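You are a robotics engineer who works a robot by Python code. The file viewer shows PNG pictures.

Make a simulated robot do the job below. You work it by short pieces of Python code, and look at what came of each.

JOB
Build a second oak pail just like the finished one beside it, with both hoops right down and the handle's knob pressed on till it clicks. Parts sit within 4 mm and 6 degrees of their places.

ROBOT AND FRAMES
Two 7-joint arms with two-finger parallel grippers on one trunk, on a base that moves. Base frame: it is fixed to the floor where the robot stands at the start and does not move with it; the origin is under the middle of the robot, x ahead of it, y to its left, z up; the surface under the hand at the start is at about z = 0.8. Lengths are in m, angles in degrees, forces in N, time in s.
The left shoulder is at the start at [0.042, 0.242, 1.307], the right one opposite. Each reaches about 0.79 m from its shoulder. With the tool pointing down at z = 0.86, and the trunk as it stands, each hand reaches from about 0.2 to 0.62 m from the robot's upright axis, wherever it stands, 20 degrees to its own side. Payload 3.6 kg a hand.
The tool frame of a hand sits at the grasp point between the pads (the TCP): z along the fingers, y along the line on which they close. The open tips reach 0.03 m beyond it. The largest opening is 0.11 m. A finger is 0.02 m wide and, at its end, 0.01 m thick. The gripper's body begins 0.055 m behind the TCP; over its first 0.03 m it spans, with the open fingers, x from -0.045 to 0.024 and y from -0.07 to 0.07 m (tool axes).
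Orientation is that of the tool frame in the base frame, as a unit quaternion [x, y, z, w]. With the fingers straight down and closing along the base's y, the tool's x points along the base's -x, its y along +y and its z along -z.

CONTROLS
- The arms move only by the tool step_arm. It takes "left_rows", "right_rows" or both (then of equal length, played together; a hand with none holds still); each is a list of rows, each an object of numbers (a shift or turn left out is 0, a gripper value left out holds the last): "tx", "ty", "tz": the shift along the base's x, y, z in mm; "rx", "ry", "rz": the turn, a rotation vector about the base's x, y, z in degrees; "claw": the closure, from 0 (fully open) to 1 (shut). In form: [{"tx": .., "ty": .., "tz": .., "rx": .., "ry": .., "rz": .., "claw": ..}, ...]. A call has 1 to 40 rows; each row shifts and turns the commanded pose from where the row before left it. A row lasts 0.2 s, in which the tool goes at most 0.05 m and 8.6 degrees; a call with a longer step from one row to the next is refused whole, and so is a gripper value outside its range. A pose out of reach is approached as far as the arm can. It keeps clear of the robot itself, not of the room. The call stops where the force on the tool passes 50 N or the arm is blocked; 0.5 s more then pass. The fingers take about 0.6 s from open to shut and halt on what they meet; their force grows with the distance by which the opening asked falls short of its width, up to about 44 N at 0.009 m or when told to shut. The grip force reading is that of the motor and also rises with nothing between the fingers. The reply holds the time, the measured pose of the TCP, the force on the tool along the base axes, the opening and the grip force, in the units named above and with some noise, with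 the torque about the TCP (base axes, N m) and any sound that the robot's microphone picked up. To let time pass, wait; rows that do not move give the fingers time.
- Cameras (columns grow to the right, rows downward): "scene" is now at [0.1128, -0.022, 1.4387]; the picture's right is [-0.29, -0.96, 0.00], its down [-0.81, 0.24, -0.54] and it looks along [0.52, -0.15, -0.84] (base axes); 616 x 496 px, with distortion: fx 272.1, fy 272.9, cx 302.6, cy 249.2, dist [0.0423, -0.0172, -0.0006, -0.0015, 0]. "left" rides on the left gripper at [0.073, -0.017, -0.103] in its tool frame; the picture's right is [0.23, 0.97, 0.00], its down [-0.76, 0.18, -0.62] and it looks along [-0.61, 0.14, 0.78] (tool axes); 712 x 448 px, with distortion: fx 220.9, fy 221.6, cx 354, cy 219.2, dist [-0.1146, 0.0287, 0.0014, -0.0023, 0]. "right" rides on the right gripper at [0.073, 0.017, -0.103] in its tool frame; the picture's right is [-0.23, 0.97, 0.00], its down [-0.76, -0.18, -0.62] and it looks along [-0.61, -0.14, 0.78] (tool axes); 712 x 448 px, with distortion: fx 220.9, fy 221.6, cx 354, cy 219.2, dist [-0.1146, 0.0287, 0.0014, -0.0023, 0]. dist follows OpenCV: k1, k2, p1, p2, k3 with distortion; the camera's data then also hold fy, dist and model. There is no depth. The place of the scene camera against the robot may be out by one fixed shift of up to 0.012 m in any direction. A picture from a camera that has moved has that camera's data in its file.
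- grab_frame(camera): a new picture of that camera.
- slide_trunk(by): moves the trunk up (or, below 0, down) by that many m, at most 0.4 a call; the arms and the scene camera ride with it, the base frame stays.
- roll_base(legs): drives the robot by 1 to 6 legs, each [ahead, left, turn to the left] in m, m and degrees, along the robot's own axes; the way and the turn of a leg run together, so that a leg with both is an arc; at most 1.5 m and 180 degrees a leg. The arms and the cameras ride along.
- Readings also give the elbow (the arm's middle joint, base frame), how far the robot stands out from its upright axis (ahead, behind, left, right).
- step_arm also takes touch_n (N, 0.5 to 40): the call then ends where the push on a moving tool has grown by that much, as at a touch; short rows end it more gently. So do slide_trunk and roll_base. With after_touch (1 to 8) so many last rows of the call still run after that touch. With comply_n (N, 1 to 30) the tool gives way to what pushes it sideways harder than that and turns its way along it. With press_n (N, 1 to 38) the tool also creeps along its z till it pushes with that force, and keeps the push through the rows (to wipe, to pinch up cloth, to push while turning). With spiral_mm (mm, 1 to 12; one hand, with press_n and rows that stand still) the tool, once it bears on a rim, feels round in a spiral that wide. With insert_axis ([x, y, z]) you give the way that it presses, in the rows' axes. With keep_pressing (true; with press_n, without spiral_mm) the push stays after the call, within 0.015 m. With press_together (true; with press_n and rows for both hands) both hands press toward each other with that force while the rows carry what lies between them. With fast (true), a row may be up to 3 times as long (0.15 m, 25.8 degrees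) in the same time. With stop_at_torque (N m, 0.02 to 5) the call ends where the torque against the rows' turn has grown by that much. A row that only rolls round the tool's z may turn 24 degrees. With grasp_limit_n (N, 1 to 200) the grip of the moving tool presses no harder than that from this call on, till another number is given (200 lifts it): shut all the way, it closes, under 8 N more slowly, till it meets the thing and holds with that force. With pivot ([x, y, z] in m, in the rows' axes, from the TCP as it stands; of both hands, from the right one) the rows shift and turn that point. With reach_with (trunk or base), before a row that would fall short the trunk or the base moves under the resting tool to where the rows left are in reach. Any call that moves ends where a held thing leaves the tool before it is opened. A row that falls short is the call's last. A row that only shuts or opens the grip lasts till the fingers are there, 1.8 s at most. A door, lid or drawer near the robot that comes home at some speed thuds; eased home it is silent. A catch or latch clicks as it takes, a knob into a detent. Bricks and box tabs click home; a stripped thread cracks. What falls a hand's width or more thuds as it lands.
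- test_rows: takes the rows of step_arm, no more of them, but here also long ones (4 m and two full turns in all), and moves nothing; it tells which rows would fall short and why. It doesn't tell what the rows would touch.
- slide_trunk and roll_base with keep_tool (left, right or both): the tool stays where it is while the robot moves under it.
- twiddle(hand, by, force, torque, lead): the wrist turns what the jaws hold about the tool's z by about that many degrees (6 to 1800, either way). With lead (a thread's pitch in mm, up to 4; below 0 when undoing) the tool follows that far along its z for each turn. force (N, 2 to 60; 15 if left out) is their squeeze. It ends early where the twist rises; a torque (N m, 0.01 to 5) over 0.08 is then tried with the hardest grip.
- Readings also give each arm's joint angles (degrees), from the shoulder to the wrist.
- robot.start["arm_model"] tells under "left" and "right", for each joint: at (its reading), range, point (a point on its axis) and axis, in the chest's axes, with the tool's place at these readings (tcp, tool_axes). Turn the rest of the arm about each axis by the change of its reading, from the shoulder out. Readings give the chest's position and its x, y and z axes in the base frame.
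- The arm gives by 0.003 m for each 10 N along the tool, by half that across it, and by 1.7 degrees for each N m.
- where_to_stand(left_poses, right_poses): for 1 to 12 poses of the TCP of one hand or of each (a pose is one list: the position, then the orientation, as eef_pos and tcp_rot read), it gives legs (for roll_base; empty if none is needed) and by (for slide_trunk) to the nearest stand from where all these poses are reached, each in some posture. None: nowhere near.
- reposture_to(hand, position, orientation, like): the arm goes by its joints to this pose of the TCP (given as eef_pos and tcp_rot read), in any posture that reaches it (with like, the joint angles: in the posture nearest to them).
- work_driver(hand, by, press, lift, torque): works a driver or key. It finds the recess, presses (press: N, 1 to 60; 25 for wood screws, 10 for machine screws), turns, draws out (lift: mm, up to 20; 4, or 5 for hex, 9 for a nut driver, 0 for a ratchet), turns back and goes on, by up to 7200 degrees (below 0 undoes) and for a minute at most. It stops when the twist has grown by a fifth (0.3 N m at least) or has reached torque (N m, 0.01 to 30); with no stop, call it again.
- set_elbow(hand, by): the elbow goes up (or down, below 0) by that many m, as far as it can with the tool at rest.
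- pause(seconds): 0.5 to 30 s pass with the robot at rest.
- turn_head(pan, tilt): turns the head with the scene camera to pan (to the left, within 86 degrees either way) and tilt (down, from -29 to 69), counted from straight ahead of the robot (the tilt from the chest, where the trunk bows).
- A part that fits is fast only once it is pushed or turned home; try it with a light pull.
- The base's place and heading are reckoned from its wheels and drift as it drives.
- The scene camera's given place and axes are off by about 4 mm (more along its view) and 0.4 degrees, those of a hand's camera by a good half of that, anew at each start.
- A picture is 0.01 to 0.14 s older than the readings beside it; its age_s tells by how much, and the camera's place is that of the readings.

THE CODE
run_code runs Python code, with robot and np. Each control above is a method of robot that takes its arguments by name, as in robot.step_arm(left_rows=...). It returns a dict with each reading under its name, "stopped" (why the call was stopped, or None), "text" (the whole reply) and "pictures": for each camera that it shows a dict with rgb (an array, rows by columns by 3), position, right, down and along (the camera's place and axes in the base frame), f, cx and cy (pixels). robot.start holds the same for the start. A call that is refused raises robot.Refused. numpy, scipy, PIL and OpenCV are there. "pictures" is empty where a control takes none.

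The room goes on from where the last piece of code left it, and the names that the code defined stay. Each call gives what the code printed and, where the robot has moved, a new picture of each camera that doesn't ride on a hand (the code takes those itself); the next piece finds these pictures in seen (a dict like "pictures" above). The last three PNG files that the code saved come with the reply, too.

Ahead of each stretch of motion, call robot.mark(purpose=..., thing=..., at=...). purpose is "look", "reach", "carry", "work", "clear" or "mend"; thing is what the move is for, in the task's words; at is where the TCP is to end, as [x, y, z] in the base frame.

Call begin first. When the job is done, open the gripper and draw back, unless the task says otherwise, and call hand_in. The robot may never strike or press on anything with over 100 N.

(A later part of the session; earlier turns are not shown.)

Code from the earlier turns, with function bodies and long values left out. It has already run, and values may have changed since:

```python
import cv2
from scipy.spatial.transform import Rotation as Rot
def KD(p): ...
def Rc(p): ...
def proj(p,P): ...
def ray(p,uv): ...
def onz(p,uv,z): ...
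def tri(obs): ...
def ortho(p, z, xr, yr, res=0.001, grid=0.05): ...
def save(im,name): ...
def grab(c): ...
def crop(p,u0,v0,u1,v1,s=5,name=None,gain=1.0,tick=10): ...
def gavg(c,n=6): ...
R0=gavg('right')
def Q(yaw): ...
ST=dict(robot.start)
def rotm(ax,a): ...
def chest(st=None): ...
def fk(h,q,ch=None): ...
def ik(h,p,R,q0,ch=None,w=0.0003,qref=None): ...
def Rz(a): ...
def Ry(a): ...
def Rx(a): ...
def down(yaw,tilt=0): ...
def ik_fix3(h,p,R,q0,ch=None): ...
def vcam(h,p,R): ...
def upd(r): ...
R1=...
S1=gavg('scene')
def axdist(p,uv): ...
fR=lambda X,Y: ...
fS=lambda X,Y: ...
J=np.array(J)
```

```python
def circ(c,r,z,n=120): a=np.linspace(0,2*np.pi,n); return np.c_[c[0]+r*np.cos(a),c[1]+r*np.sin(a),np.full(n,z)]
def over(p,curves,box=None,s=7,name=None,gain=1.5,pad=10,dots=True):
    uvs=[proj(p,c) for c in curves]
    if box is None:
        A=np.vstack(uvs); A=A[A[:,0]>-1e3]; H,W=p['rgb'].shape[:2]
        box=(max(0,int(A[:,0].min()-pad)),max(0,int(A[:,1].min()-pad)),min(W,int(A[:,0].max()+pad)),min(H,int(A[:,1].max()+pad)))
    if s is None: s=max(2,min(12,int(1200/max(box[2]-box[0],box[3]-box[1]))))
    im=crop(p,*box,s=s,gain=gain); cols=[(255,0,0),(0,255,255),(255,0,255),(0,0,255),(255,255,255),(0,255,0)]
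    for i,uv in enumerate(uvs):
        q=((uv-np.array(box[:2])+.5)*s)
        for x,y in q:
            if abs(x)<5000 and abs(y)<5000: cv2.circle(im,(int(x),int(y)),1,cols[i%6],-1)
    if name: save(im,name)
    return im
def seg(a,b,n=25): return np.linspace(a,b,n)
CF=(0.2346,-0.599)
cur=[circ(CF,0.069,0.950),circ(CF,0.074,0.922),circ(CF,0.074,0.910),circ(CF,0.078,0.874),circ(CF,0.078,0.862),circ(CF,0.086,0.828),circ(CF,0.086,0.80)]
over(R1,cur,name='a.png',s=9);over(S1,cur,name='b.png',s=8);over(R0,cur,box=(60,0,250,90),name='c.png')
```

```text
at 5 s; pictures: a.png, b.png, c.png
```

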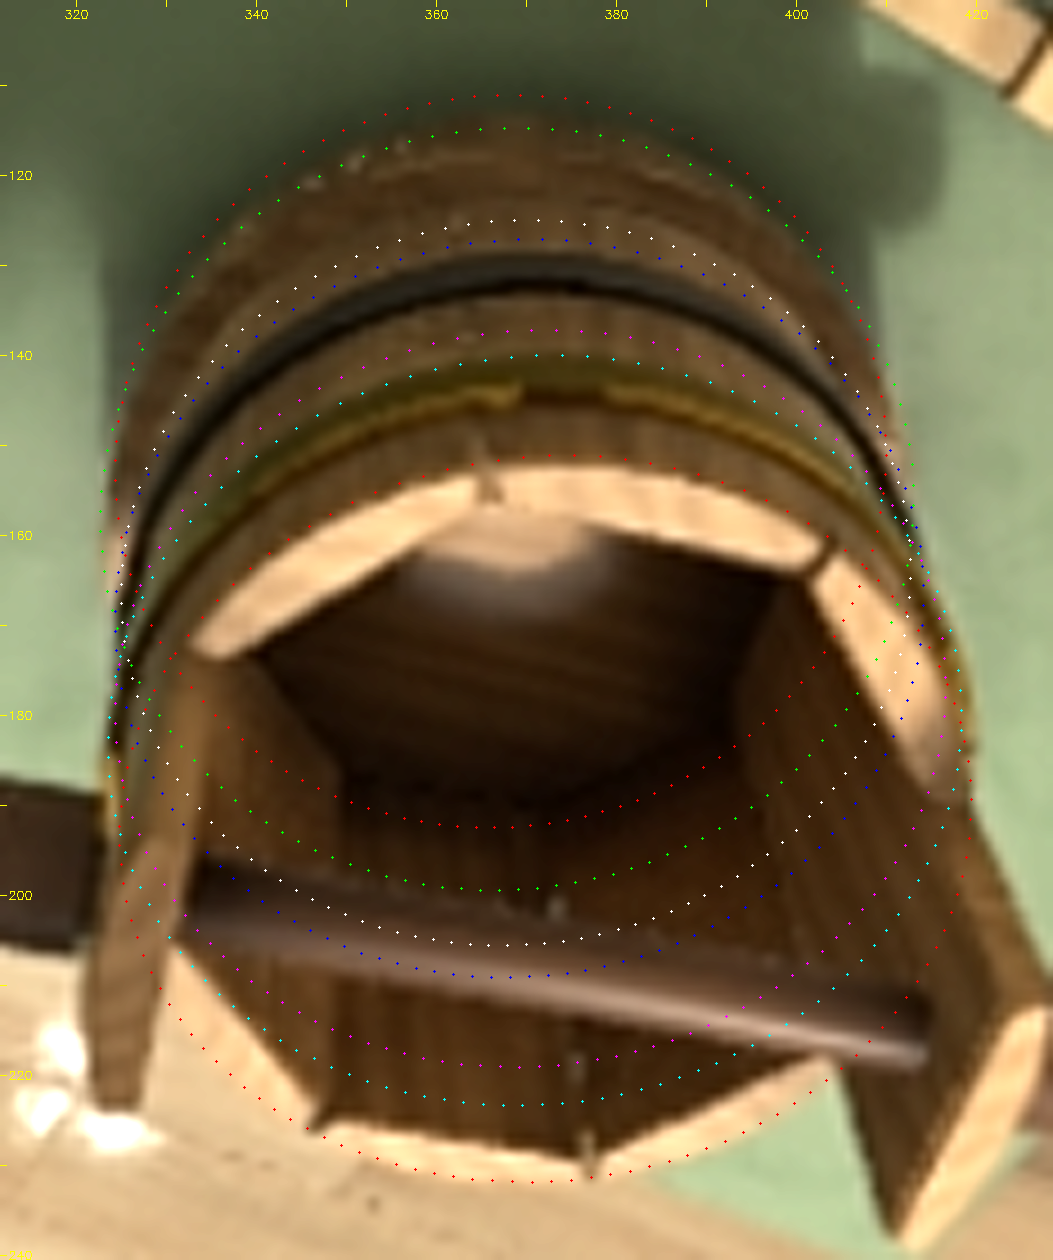

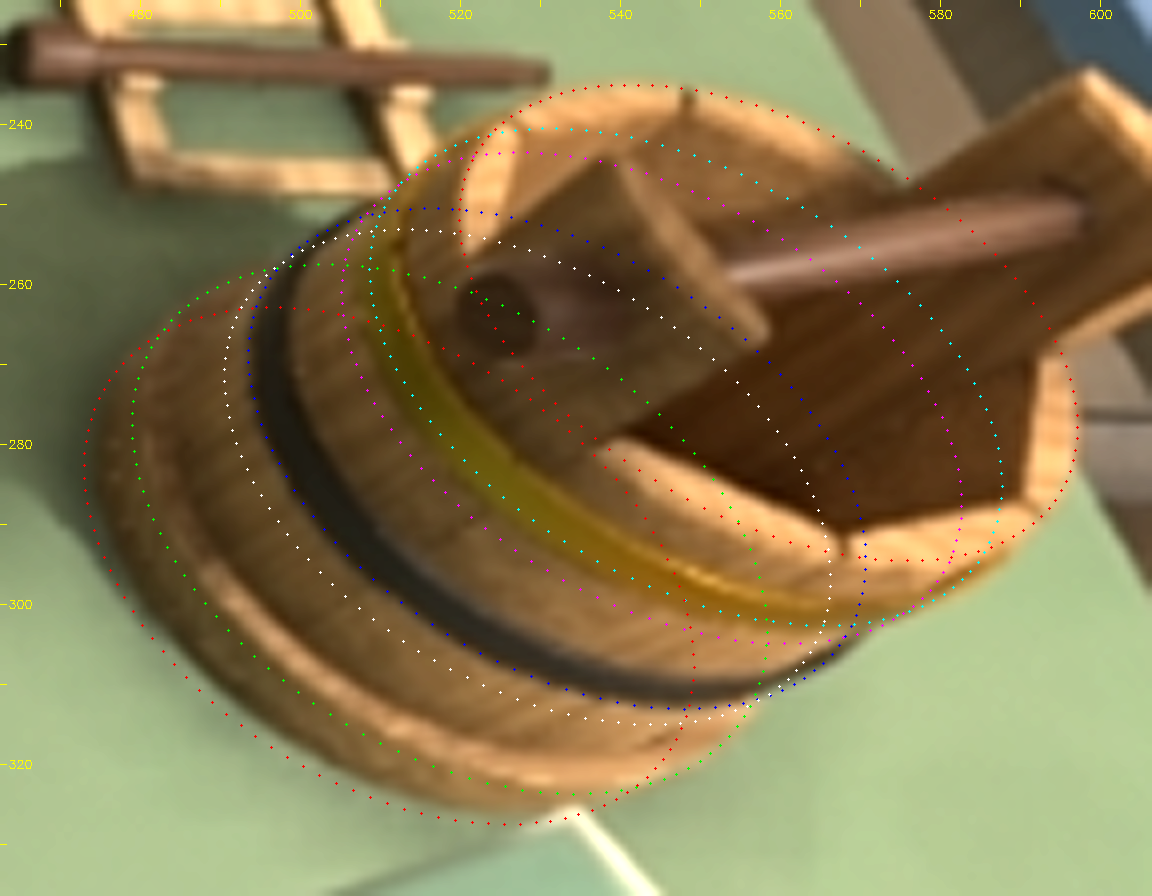

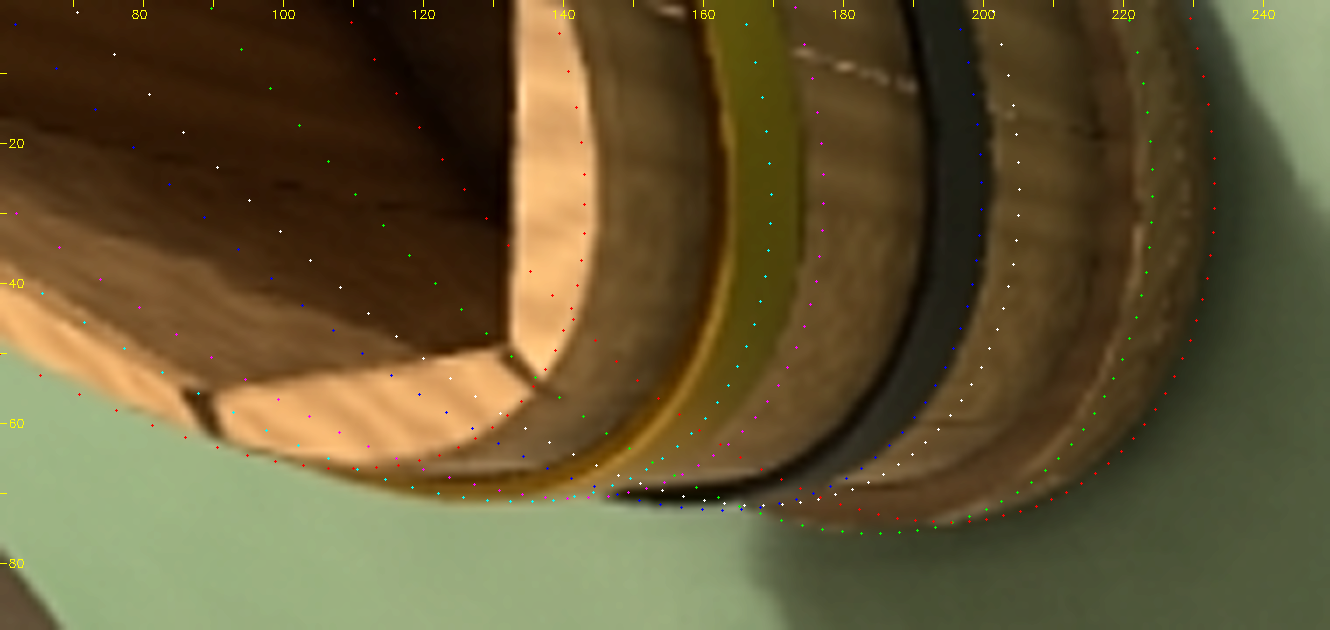

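```python
TH=-19.2
U=Rz(TH)[:,0]; V=Rz(TH)[:,1]; Z=np.array([0,0,1.])
def W(u,v,z): return u*U+v*V+z*Z
def UV(P): return np.array(P)@Rz(TH)
robot.mark(purpose='reach',thing='staves',at=W(0.557,0,1.108).tolist())
r=upd(robot.roll_base(legs=[[0.142,-0.026,-19.2]])); print(r['text'])
S2=gavg('scene');L2=gavg('left');R2=gavg('right')
crop(L2,0,0,712,448,2,'a.png',1.3);crop(R2,0,0,712,448,2,'b.png',1.3)
```

```text
t: 7.3
left_eef_pos: [0.5226, -0.1769, 1.1086]
left_tcp_rot: [0.162, 0.987, -0.001, 0.0]
left_ft_force: [-0.6, 0.8, -0.3]
left_torque: [-0.04, 0.03, -0.01]
left_grip_width: 0.1102
left_gripper_force: 0.2
left_joint angles: [98.6, 13.2, -97.5, 97.5, 125.0, -100.0, 114.6]
left_elbow: [0.5548, 0.1125, 1.3293]
right_eef_pos: [0.2651, -0.6846, 1.1194]
right_tcp_rot: [1.0, 0.011, 0.0, -0.001]
right_ft_force: [-0.9, -0.1, 0.8]
right_torque: [-0.03, 0.0, -0.02]
right_grip_width: 0.11
right_gripper_force: 0.0
right_joint angles: [77.4, 95.7, -74.8, 100.3, -123.0, 108.1, -49.7]
right_elbow: [-0.0057, -0.5893, 1.3182]
trunk travel left (down, up): [-0.421, 0.342]
robot x, y, heading: [0.1246, -0.0507, -18.7]
stands out: [0.468, 0.315, 0.341, 0.629]
chest position: [0.1517, -0.0569, 1.308]
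chest axes: [[0.9459, -0.3188, -0.0609], [0.3194, 0.9476, -0.0001], [0.0577, -0.0194, 0.9981]]
head pan, tilt: [-16.6, 57.2]
at 7 s; pictures: scene, a.png, b.png
```

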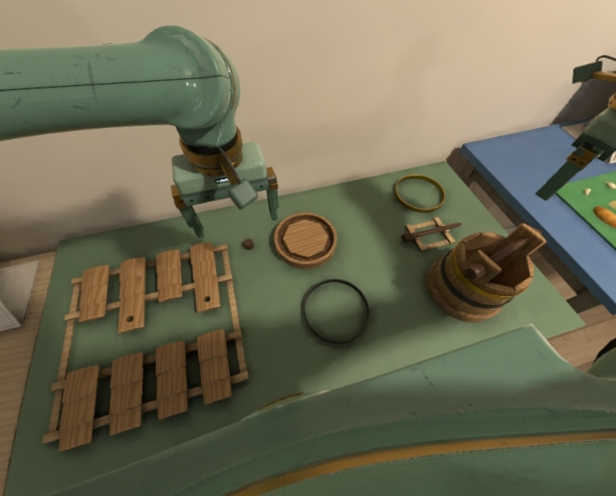

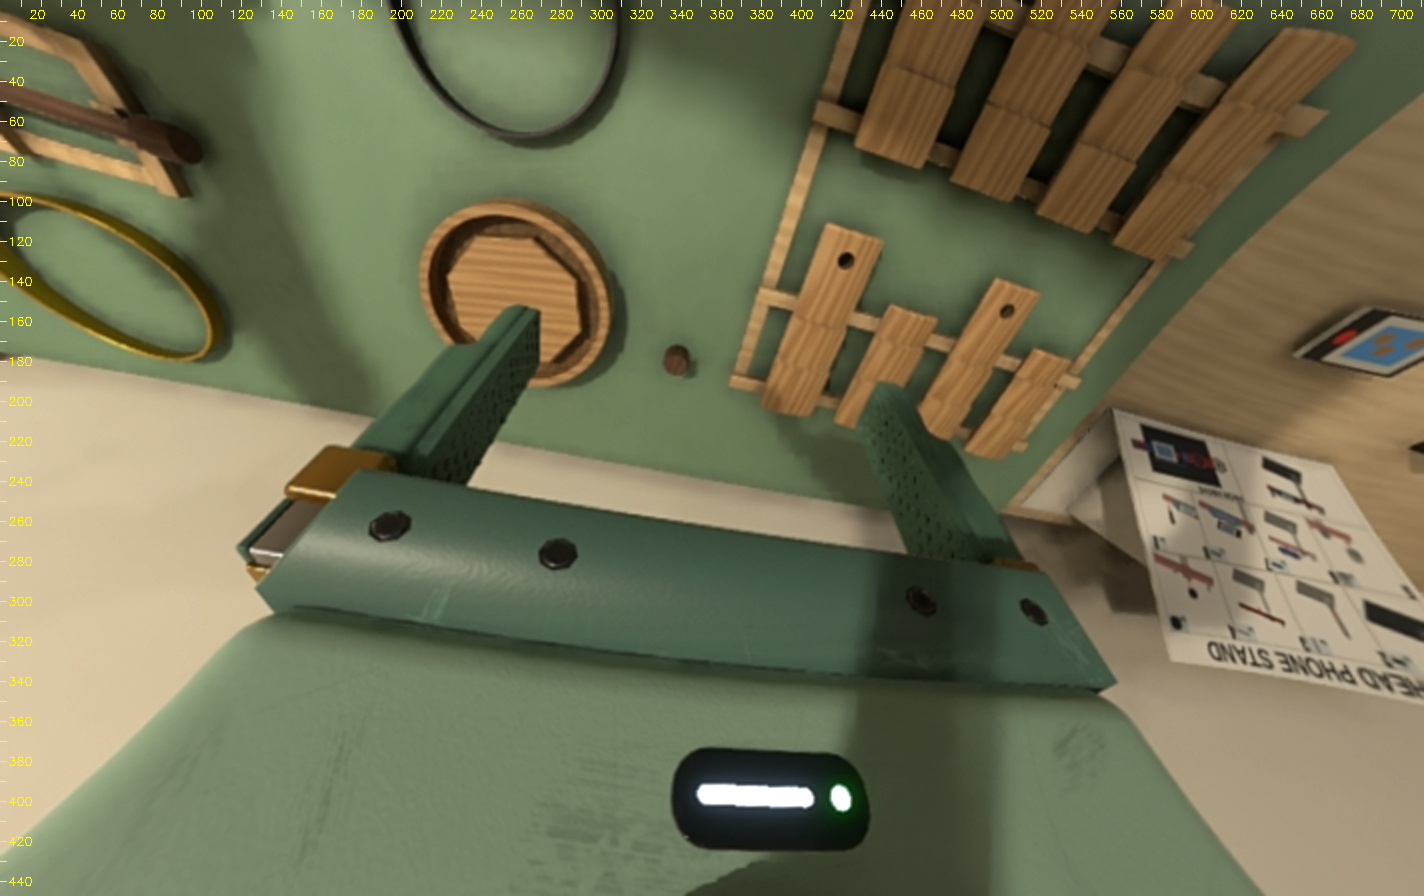

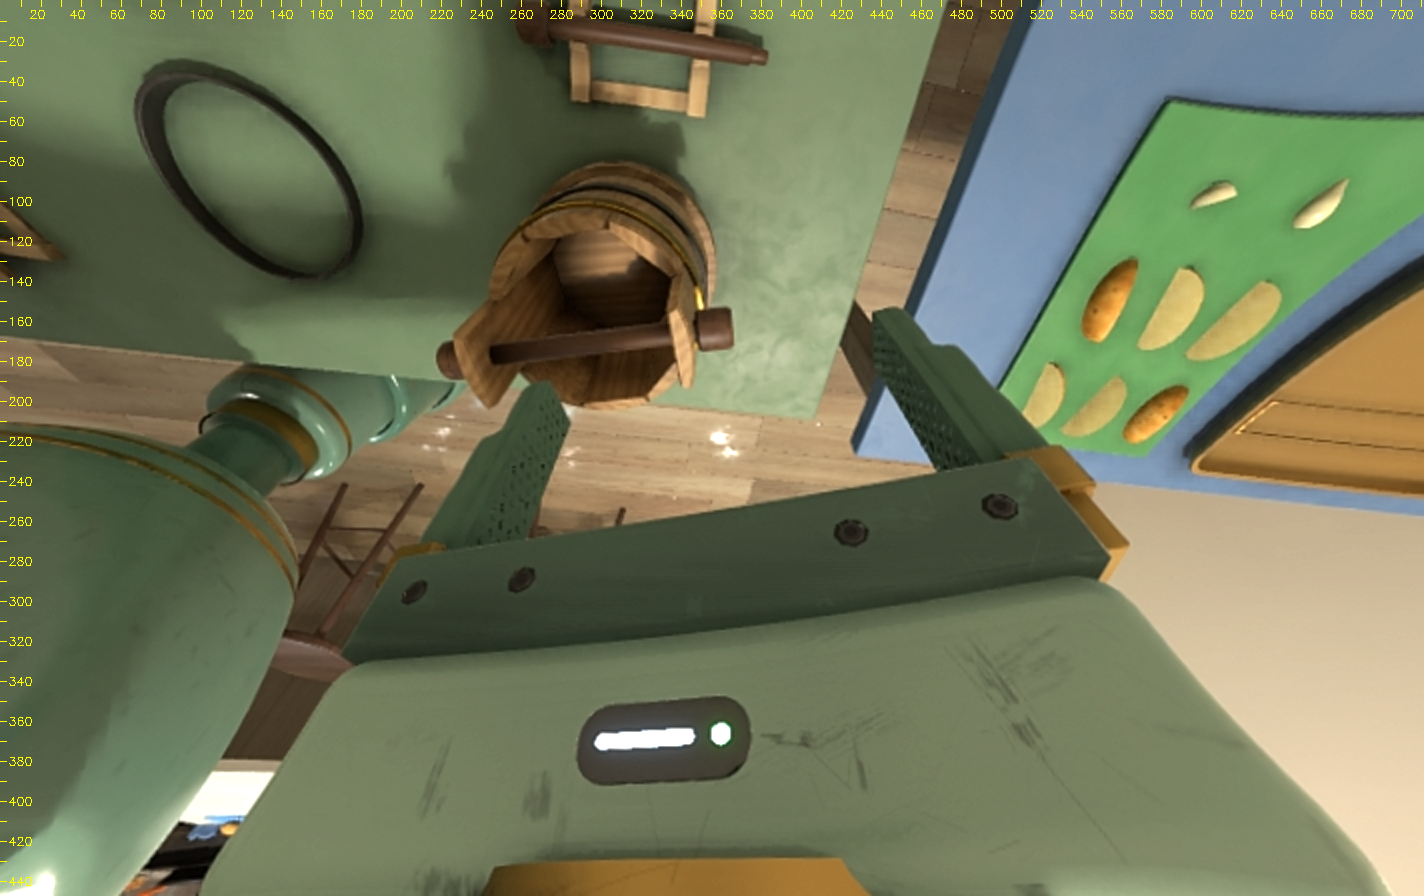

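```python
def orthoT(p,z,ur,vr,res=0.0005,grid=0.02,gain=1.4):
    us=np.arange(ur[1],ur[0],-res); vs=np.arange(vr[1],vr[0],-res)
    X,Y=np.meshgrid(us,vs,indexing='ij')
    P=np.c_[X.ravel(),Y.ravel(),np.full(X.size,z)]@Rz(TH).T
    uv=proj(p,P).astype(np.float32)
    im=cv2.remap(p['rgb'],uv[:,0].reshape(X.shape),uv[:,1].reshape(X.shape),cv2.INTER_CUBIC)
    im=np.ascontiguousarray(np.clip(im*float(gain),0,255).astype(np.uint8))
    if grid:
        ov=im.copy()
        for x in np.arange(np.ceil(ur[0]/grid)*grid,ur[1],grid):
            r=int(round((ur[1]-x)/res)); cv2.line(ov,(0,r),(im.shape[1],r),(255,255,255),1)
            for I in (im,ov): cv2.putText(I,'%.2f'%x,(2,r-2),0,0.35,(255,255,0),1)
        for y in np.arange(np.ceil(vr[0]/grid)*grid,vr[1],grid):
            c=int(round((vr[1]-y)/res)); cv2.line(ov,(c,0),(c,im.shape[0]),(255,255,255),1)
            for I in (im,ov): cv2.putText(I,'%.2f'%y,(c+2,12),0,0.35,(255,255,0),1)
        im=cv2.addWeighted(im,0.8,ov,0.2,0)
    return im
save(orthoT(S2,0.821,(0.30,0.78),(0.04,0.48)),'a.png')
save(orthoT(L2,0.821,(0.30,0.78),(0.04,0.48)),'b.png')
crop(R2,205,70,380,215,7,'c.png',1.7)
```

```text
at 7 s; pictures: a.png, b.png, c.png
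```

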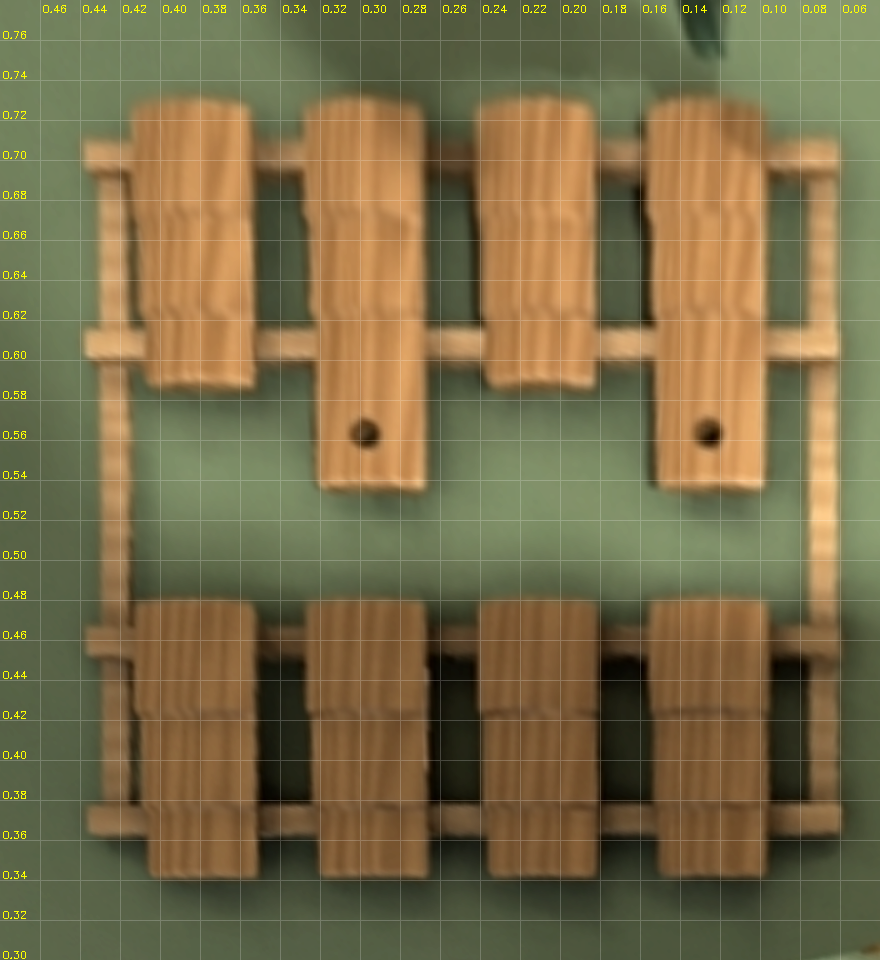

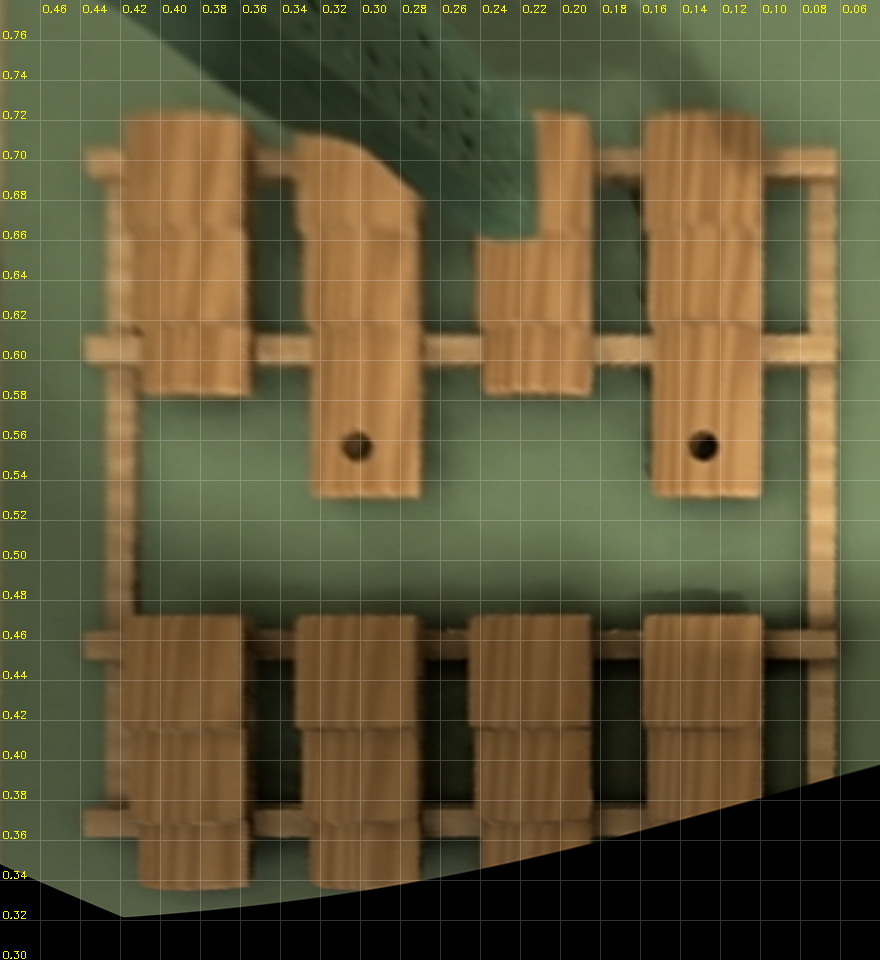

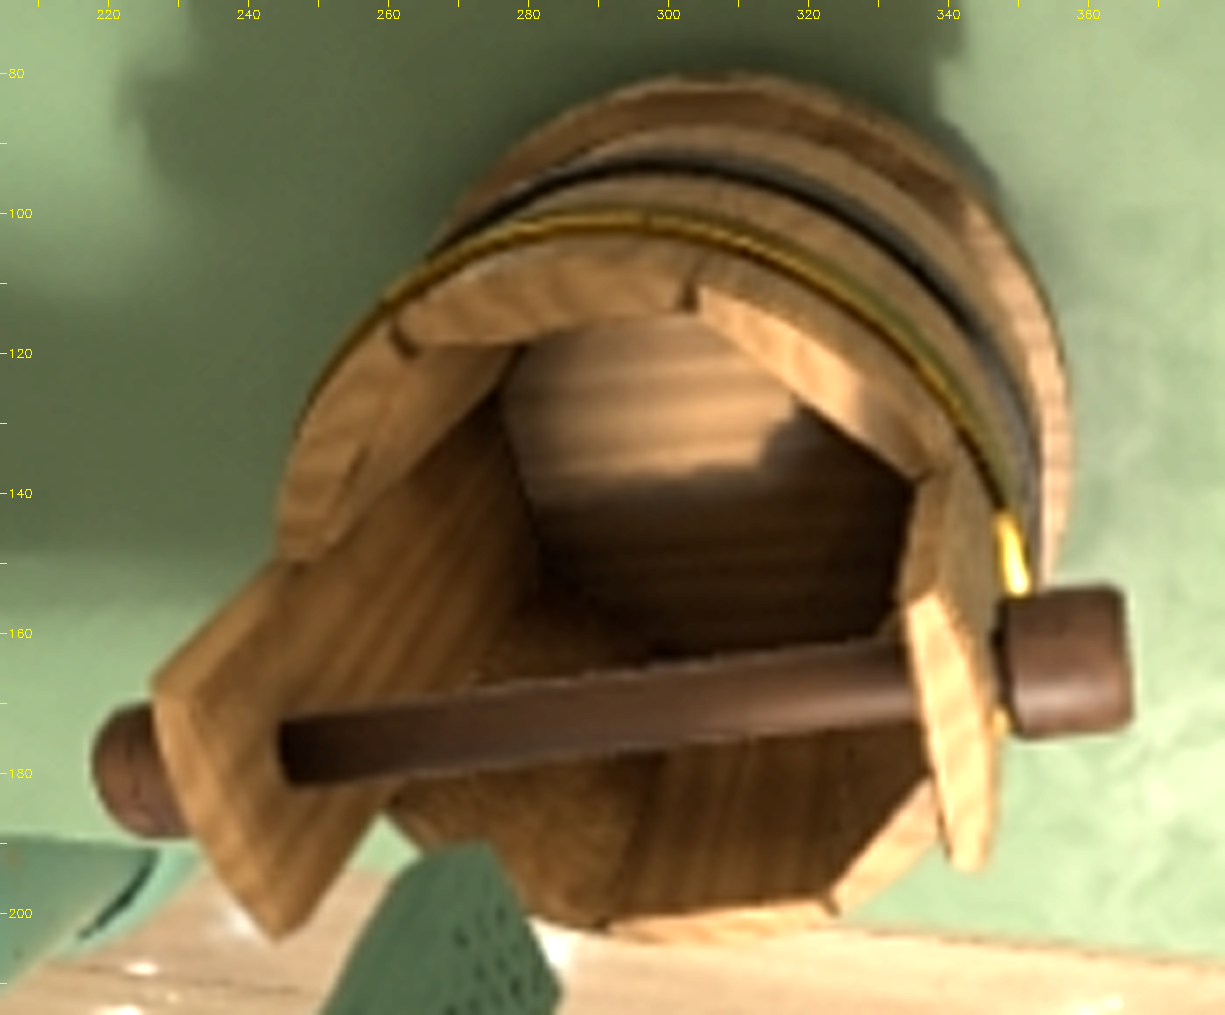

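```python
from scipy.spatial.transform import Slerp
from scipy.ndimage import uniform_filter1d
def pose(h): return np.array(ST[h+'_eef_pos'],float),Rot.from_quat(ST[h+'_tcp_rot']).as_matrix()
def clawv(w): return float(np.clip(1-w/0.11,0,1))
def path(start,wps,v=0.04,w=8.0,n=None,rnd=1.2,ramp=1.5):
    """start,(p,R) waypoints -> list of (p,R), one per row; corners rounded"""
    P=[np.array(start[0],float)];RR=[start[1]]
    for wp in wps: P.append(np.array(wp[0],float)); RR.append(RR[-1] if wp[1] is None else wp[1])
    T=[0.]
    for i in range(1,len(P)):
        vv=wps[i-1][2] if len(wps[i-1])>2 else v
        T.append(T[-1]+max(1e-3,np.linalg.norm(P[i]-P[i-1])/vv,np.degrees(Rot.from_matrix(RR[i]@RR[i-1].T).magnitude())/w))
    T=np.array(T); q=Rot.from_matrix(np.array(RR)); N=n or int(np.ceil(T[-1]+ramp)); 
    ramp=min(ramp,N*0.5); sc=(N-ramp)/T[-1]; T=T*sc
    dt=0.02; tt=np.arange(-ramp,T[-1]+ramp+dt,dt); tc=np.clip(tt,0,T[-1])
    pp=np.stack([np.interp(tc,T,np.array(P)[:,k]) for k in range(3)],1); qq=Slerp(T,q)(tc).as_quat()
    for i in range(1,len(qq)):
        if qq[i]@qq[i-1]<0: qq[i]*=-1
    k=max(1,int(ramp/dt))|1; pp=uniform_filter1d(pp,k,axis=0,mode='nearest'); qq=uniform_filter1d(qq,k,axis=0,mode='nearest')
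    out=[]
    for i in range(1,N+1):
        j=int(round((i-ramp/2+ramp)/dt)); j=min(j,len(tt)-1); out.append((pp[j],Rot.from_quat(qq[j]).as_matrix()))
    out[-1]=(P[-1],RR[-1]); return out
def torows(start,ps,claw=None):
    rows=[]; p0,R0_=start
    for p,R in ps:
        d=(p-p0)*1000; rv=np.degrees(Rot.from_matrix(R@R0_.T).as_rotvec())
        rows.append(dict(tx=float(d[0]),ty=float(d[1]),tz=float(d[2]),rx=float(rv[0]),ry=float(rv[1]),rz=float(rv[2]))); p0,R0_=p,R
    for i,wd in (claw or {}).items(): rows[min(i,len(rows)-1)]['claw']=clawv(wd)
    return rows
def mk(h,wps,claw=None,start=None,**k):
    s=start or pose(h); return torows(s,path(s,wps,**k),claw)
def show(hs=('left','right')):
    for h in hs:
        print(h,'pos',np.array(ST[h+'_eef_pos']),'uv',UV(ST[h+'_eef_pos'])[:2],'F',ST[h+'_ft_force'],'T',ST[h+'_torque'],'w',ST[h+'_grip_width'],ST[h+'_gripper_force'],'q',np.round(ST[h+'_joint angles']).astype(int).tolist())
KNOWN=set(robot.start.keys())
def run(L=None,R=None,test=False,quiet=False,**k):
    n=max(len(L or []),len(R or [])); a={}
    if L: a['left_rows']=list(L)+[dict(tx=0)]*(n-len(L))
    if R: a['right_rows']=list(R)+[dict(tx=0)]*(n-len(R))
    if test: r=robot.test_rows(**a); print(n,r['text']); return r
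    r=upd(robot.step_arm(**a,**k))
    ex={k:v for k,v in r.items() if k not in KNOWN}
    if r['stopped'] or ex: print('STOP:',r['stopped'],ex)
    if not quiet: print('t',r['t'],'rows',n); show([h for h,x in(('left',L),('right',R)) if x])
    return r
TAU=15.
def Rst(th): return Rz(th)   # stave frame columns n,t,a
R_RACK=np.c_[Z,V,-U]
tt_=np.radians(TAU); RLS=np.array([[-np.sin(tt_),0,np.cos(tt_)],[0,1,0],[-np.cos(tt_),0,-np.sin(tt_)]]).T
GA=0.047
def left_on(o,Rs):  # o: bottom centre of the inner face
    R=Rs@RLS; return o+Rs@np.array([0.0098,0,GA])-0.017*R[:,2],R
def right_on(o,th,Ln,side):
    return o+Rz(th)@np.array([0.005,0,Ln+0.004]),down(th-90*side)
THH=51.; HO=W(0.51,-0.02,0.885)
RACK=[(0.475,0.128,.14),(0.475,0.214,.14),(0.475,0.300,.14),(0.475,0.386,.14),(0.725,0.128,.19),(0.725,0.214,.14),(0.725,0.300,.19),(0.725,0.386,.14)]
C=np.array([0.576,-0.364,0.81])
q=ST['left_joint angles']
for i in (0,3,4,7):
    g=left_on(W(RACK[i][0],RACK[i][1],0.8112),R_RACK); q,e,a=ik('left',*g,ST['left_joint angles']); print(i,np.round(q),round(e,1))
    for p,R in path(g,[(g[0]+0.06*Z,None),left_on(HO,Rst(THH))])[2::3]:
        q,e,a=ik('left',p,R,q); print('   ',np.round(q),round(e,1),round(a,1))
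q=[84,42,-99,101,-127,91,-126]
for side in (1,-1):
    q,e,a=ik('right',*right_on(HO,THH,.14,side),[84,42,-99,101,-127,91,-126 if side==1 else 54]); print('HO',np.round(q),e)
for th,side in ((-54.3,1),(-9.3,1),(35.7,1),(-99.3,1),(215.7,-1),(80.7,-1)):
    qq,e,a=ik('right',*right_on(C+Rz(th)[:,0]*0.059,th,.14,side),[84,42,-99,70,-127,91,-50]); print(th,np.round(qq),round(e,1))
```

```text
0 [  48.   37. -102.  117.   50.  -92.  122.] 0.0
    [  57.   38. -101.  126.   65.  -96.  127.] 0.0 0.0
    [  65.   38. -100.  116.   84.  -75.  119.] 0.0 0.0
    [  67.   36. -100.  103.  108.  -62.  105.] 0.0 0.0
    [  66.   33. -100.   90.  137.  -58.   90.] 0.0 0.0
    [ 61.  29. -97.  77. 164. -61.  83.] 0.0 0.0
3 [  48.   76. -102.  114.   42.  -47.   81.] 0.0
    [  58.   81. -101.  124.   61.  -57.   77.] 0.0 0.0
    [  65.   68. -100.  116.   93.  -65.   82.] 0.0 0.0
    [  67.   56. -100.  104.  119.  -65.   85.] 0.0 0.0
    [  66.   44. -100.   91.  143.  -64.   83.] 0.0 0.0
    [ 60.  32. -96.  78. 164. -64.  83.] 0.0 0.0
4 [ 65.  18. -99.  64.  75. -64.  77.] 0.0
    [ 72.  22. -99.  74.  86. -72.  83.] 0.0 0.0
    [ 74.  22. -99.  71. 110. -73.  83.] 0.0 0.0
    [ 72.  23. -99.  68. 132. -72.  84.] 0.0 0.0
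    [ 68.  24. -99.  68. 151. -70.  84.] 0.0 0.0
    [ 60.  27. -94.  71. 164. -67.  85.] 0.0 0.0
7 [ 65.  43. -99.  60.  91. -48.  36.] 0.0
    [ 72.  49. -99.  72.  96. -60.  47.] 0.0 0.0
    [ 74.  43. -99.  71. 118. -73.  60.] 0.0 0.0
    [ 72.  38. -99.  70. 138. -78.  72.] 0.0 0.0
    [ 69.  33. -99.  69. 155. -76.  79.] 0.0 0.0
    [ 59.  30. -92.  71. 164. -69.  85.] 0.0 0.0
HO [  86.   16.  -99.  105. -129.   98.  -99.] 0.0003829914406773087
HO [  86.   16.  -99.  105. -129.   98.   81.] 0.0003835901293708823
-54.3 [  80.   21.  -99.   55. -117.   85.  -44.] 0.0
-9.3 [  80.   12.  -99.   45. -116.   86.  -90.] 0.0
35.7 [  80.   12.  -99.   54. -120.   87. -125.] 0.0
-99.3 [  80.   32.  -99.   73. -121.   85.    9.] 0.0
215.7 [  79.   37.  -99.   88. -126.   85. -116.] 0.0
80.7 [  80.   17.  -99.   72. -125.   88.   22.] 0.0
at 7 s; pictures: none, as the robot has not moved
```

```python
for uv in ((0.51,-0.02),(0.50,0.02),(0.46,-0.02)):
  for th in (0,15,30,45):
    s=''
    for q3 in (-80,-97,-112):
        q,e=ik_fix3('left',*left_on(W(*uv,0.885),Rst(th)),np.array([66,33,q3,80,137,-70,90.])); s+=str(np.round(q).astype(int))+'%.2f '%e
    print(uv,th,s)
```

```text
(0.51, -0.02) 0 [  62  -12  -80   11  179 -150  107]0.34 [  64  -12  -97   11  194 -147  104]0.34 [  65  -12 -112   11  207 -145  101]0.34 
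(0.51, -0.02) 15 [  60   -8  -80   11  180 -139  104]0.09 [  62   -8  -97   11  195 -137  101]0.09 [  63   -9 -112   11  209 -136   98]0.09 
(0.51, -0.02) 30 [  55   11  -80   45  169 -106   99]0.00 [  62   11  -97   45  182 -100   91]0.00 [  67   10 -112   45  196  -97   84]0.00 
(0.51, -0.02) 45 [ 51  23 -80  66 161 -79  94]0.00 [ 60  23 -97  66 176 -73  84]0.00 [  68   22 -112   66  191  -70   74]0.00 
(0.5, 0.02) 0 [  61   -9  -80   11  188 -162  115]0.20 [  63   -9  -97   11  201 -157  109]0.20 [  64   -9 -112   11  213 -154  105]0.20 
(0.5, 0.02) 15 [  58    2  -80   25  180 -138  106]0.00 [  62    2  -97   25  192 -133  100]0.00 [  65    1 -112   25  205 -130   94]0.00 
(0.5, 0.02) 30 [  54   19  -80   53  169 -106   99]0.00 [ 61  19 -97  53 181 -99  90]0.00 [  68   17 -112   53  193  -96   82]0.00 
(0.5, 0.02) 45 [ 50  30 -80  71 163 -80  93]0.00 [ 59  30 -97  71 176 -74  83]0.00 [  68   28 -112   71  190  -71   73]0.00 
(0.46, -0.02) 0 [  59  -13  -80   11  184 -157  113]0.03 [  60  -13  -97   11  197 -153  108]0.03 [  62  -14 -112   11  210 -150  105]0.03 
(0.46, -0.02) 15 [  54    7  -80   47  169 -119  104]0.00 [  61    8  -97   47  180 -112   95]0.00 [  67    6 -112   47  192 -107   87]0.00 
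(0.46, -0.02) 30 [ 51  20 -80  65 161 -93  99]0.00 [ 60  20 -97  65 173 -86  89]0.00 [  67   18 -112   65  186  -82   79]0.00 
(0.46, -0.02) 45 [ 46  29 -80  80 154 -70  95]0.00 [ 57  30 -97  80 169 -62  83]0.00 [  66   28 -112   80  184  -59   71]0.00
at 7 s; pictures: none, as the robot has not moved
```

```python
for uv in ((0.48,-0.03),):
  for th in (50,60,70):
    s=''
    for q3 in (-50,-65,-80):
        q,e=ik_fix3('left',*left_on(W(*uv,0.885),Rst(th)),np.array([66,33,q3,80,137,-70,90.])); s+=str(np.round(q).astype(int))+'%.2f '%e
    print(uv,th,s)
for i in (0,3,7):
  g=left_on(W(RACK[i][0],RACK[i][1],0.8112),R_RACK)
  for th in (50,60):
    ps=[(g[0]+0.06*Z,g[1]),g,(g[0]+0.06*Z,g[1]),left_on(W(0.48,-0.03,0.885),Rst(th))]
    run(L=torows(pose('left'),ps),test=True)
h=right_on(W(0.48,-0.03,0.885),55,.14,1)
ps=[(h[0]+0.08*Z,h[1]),h]+[right_on(C+Rz(th)[:,0]*0.059,th,.14,1) for th in (-54.3,-9.3,35.7)]
run(R=torows(pose('right'),ps),test=True)
```

```text
(0.48, -0.03) 50 [ 29  21 -50  79 134 -84 112]0.00 [ 38  26 -65  79 143 -73 103]0.00 [ 47  29 -80  79 154 -64  93]0.00 
(0.48, -0.03) 60 [ 24  26 -50  88 127 -68 111]0.00 [ 33  31 -65  88 137 -57 102]0.00 [ 43  34 -80  88 150 -48  91]0.00 
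(0.48, -0.03) 70 [ 19  29 -50  96 119 -53 111]0.00 [ 29  34 -65  96 130 -41 101]0.00 [ 40  37 -80  96 145 -32  88]0.00 
4 every row is in reach
4 every row is in reach
4 every row is in reach
4 every row is in reach
4 every row is in reach
4 every row is in reach
5 right hand would fall short: row 1, 2, 3, 4, 5 (row 1: the arm would meet the other arm; short by 0.029 m and 7.0 degrees; another posture of the arm reaches the last pose; with reach_with the robot looks for a place from which the rows are in reach)
at 7 s; pictures: scene
```

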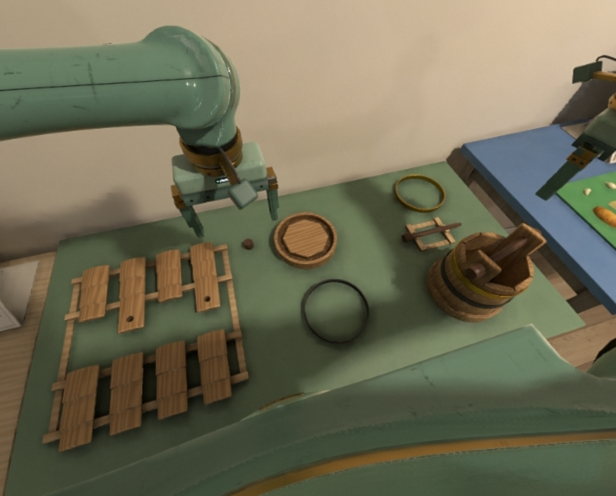

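```python
THH=55.; HO=W(0.48,-0.03,0.885)
g=left_on(W(RACK[0][0],RACK[0][1],0.8112),R_RACK)
for side in (1,-1):
    h=right_on(HO,THH,.14,side); lh=left_on(HO,Rst(THH))
    Lp=[(g[0]+0.06*Z,g[1]),g,(g[0]+0.06*Z,g[1]),lh,lh,(g[0]+0.06*Z,g[1])]
    wait=(h[0]+0.06*Z-0.08*V,h[1])
    Rp=[wait]*4+[h,h]+[right_on(C+Rz(th)[:,0]*0.059,th,.14,side) for th in ((-54.3,-9.3,35.7,-99.3) if side==1 else (80.7,125.7,170.7,215.7))]
    run(L=torows(pose('left'),Lp),R=torows(pose('right'),Rp),test=True)
```

```text
10 every row is in reach
10 every row is in reach
at 7 s; pictures: scene
```

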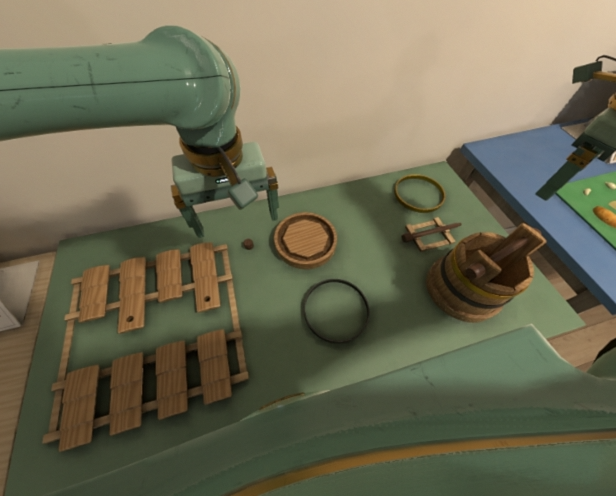

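```python
def waitpose(Ln,side):
    h=right_on(HO,THH,Ln,side); return (h[0]+0.06*Z-0.04*V,h[1])
g=left_on(W(RACK[0][0],RACK[0][1],0.8112),R_RACK)
robot.mark(purpose='reach',thing='stave',at=g[0].tolist())
run(L=mk('left',[(g[0]+0.10*Z,g[1]),(g[0]+0.05*Z,None,0.025)],claw={2:0.074},v=0.03),R=mk('right',[waitpose(.14,1)],claw={8:0.045}))
S3=gavg('scene');L3=gavg('left');R3=gavg('right'); L3['pose']=pose('left'); R3['pose']=pose('right')
crop(L3,0,0,712,448,2,'a.png',1.3);crop(R3,0,0,712,448,2,'b.png',1.3)
```

```text
STOP: None {"left joints allow a turn about the tool's z of": [330.0, -110.0], "right joints allow a turn about the tool's z of": [300.0, -80.0]}
t 11.7 rows 20
left pos [ 0.4415 -0.0202  0.8862] uv [0.4236 0.1261] F [0.4, 0.1, -0.4] T [0.02, -0.02, 0.01] w 0.0739 0.1 q [70, 32, -120, 126, 59, -90, 137]
right pos [ 0.4334 -0.219   1.0869] uv [ 0.4813 -0.0643] F [-0.3, 0.0, 0.0] T [-0.02, 0.03, 0.01] w 0.045 0.1 q [87, 26, -89, 120, -132, 111, -106]
at 12 s; pictures: scene, a.png, b.png
```

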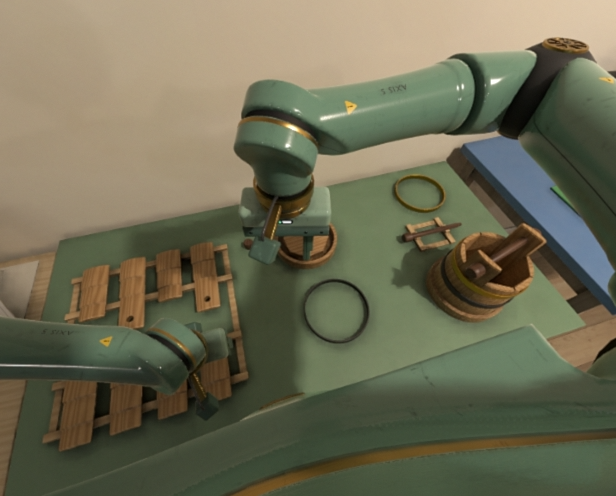

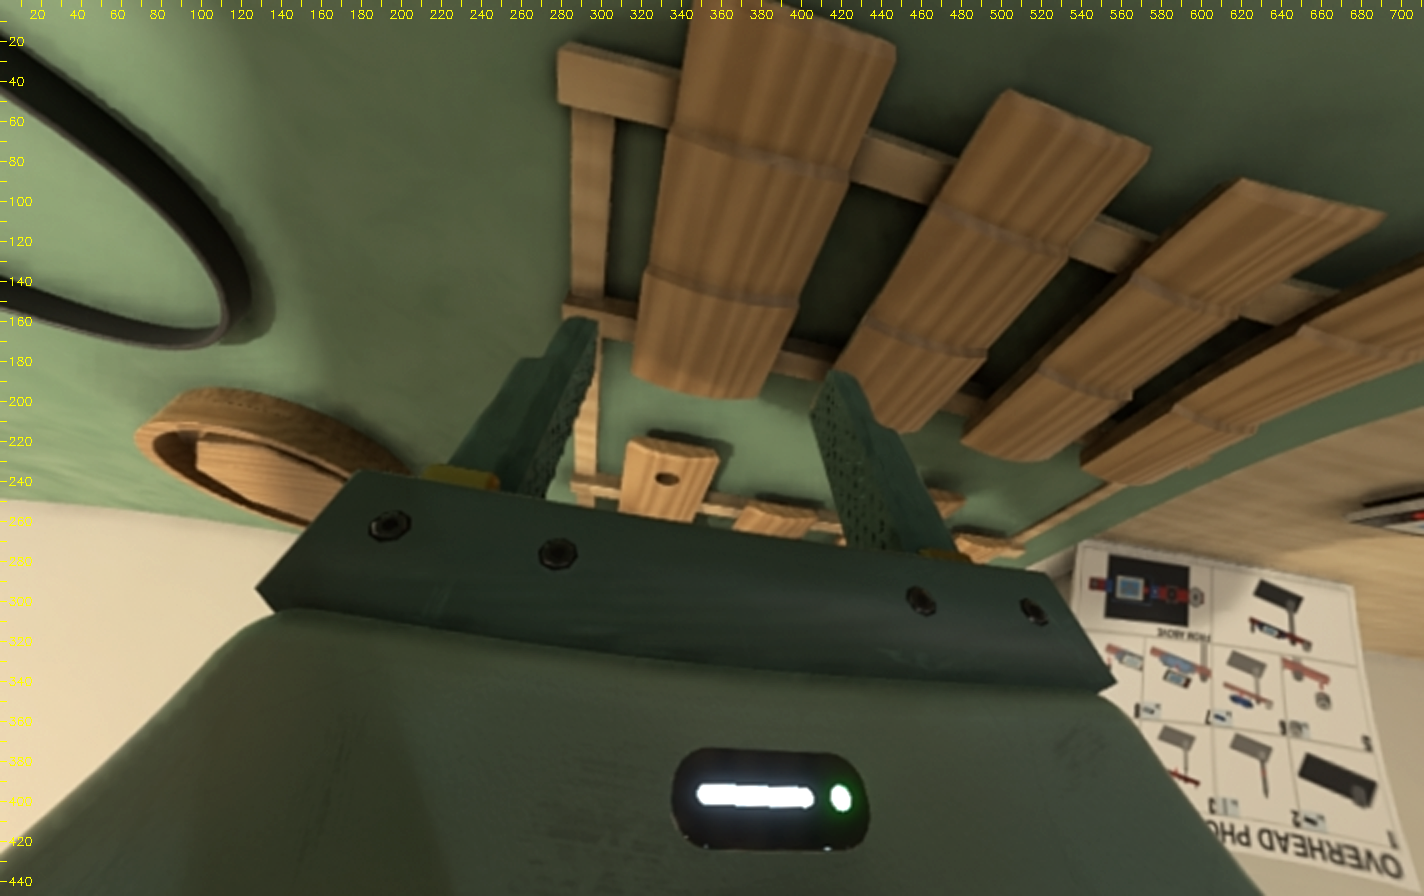

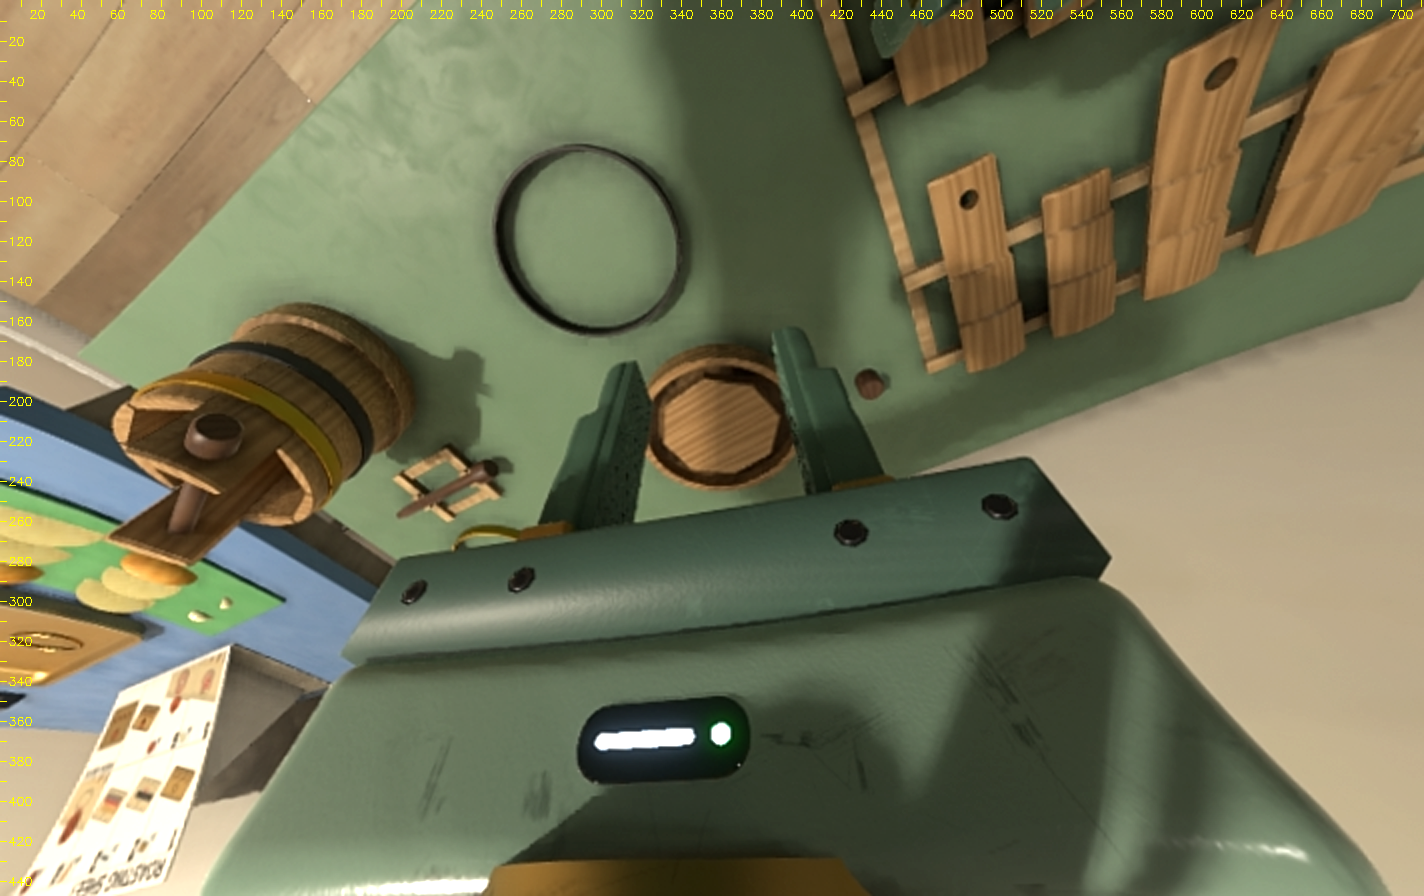

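```python
KNOWN|={"left joints allow a turn about the tool's z of","right joints allow a turn about the tool's z of"}
AP=0.059; RS=[0.0750,0.0720,0.0690]; HS=[0.059,0.106]; GAP=0.0006
def stave_curves(o,Rs,Ln=0.14,inner=True):
    out=[]; al=np.radians(22.5)
    def arc(R,a): 
        b=al-GAP/R; t=np.linspace(-b,b,15); return np.c_[R*np.cos(t)-AP,R*np.sin(t),np.full(15,a)]
    hs=[0]+HS+[Ln]; A=[];E=[]
    for i in range(3):
        a0,a1=arc(RS[i],hs[i]),arc(RS[i],hs[i+1]); A+=[a0,a1]; E+=[seg(a0[0],a1[0],12),seg(a0[-1],a1[-1],12)]
    out=[np.vstack(A),np.vstack(E)]
    if inner:
        w=AP*np.tan(al)-GAP; c=[[0,-w,0],[0,w,0],[0,w,Ln],[0,-w,Ln]]; out.append(np.vstack([seg(c[i],c[(i+1)%4],15) for i in range(4)]))
    return [o+c@Rs.T for c in out]
def merge(Ls): return [np.vstack(x) for x in zip(*Ls)]
cur=merge([stave_curves(W(u,v,0.8112),R_RACK,Ln) for u,v,Ln in RACK])
over(L3,cur,box=(270,0,590,260),s=4,name='a.png',gain=1.7)
over(R3,cur,box=(410,0,660,200),s=5,name='b.png',gain=1.5)
over(L2,cur,box=(360,0,620,230),s=5,name='c.png',gain=1.5)
```

```text
at 12 s; pictures: a.png, b.png, c.png
```

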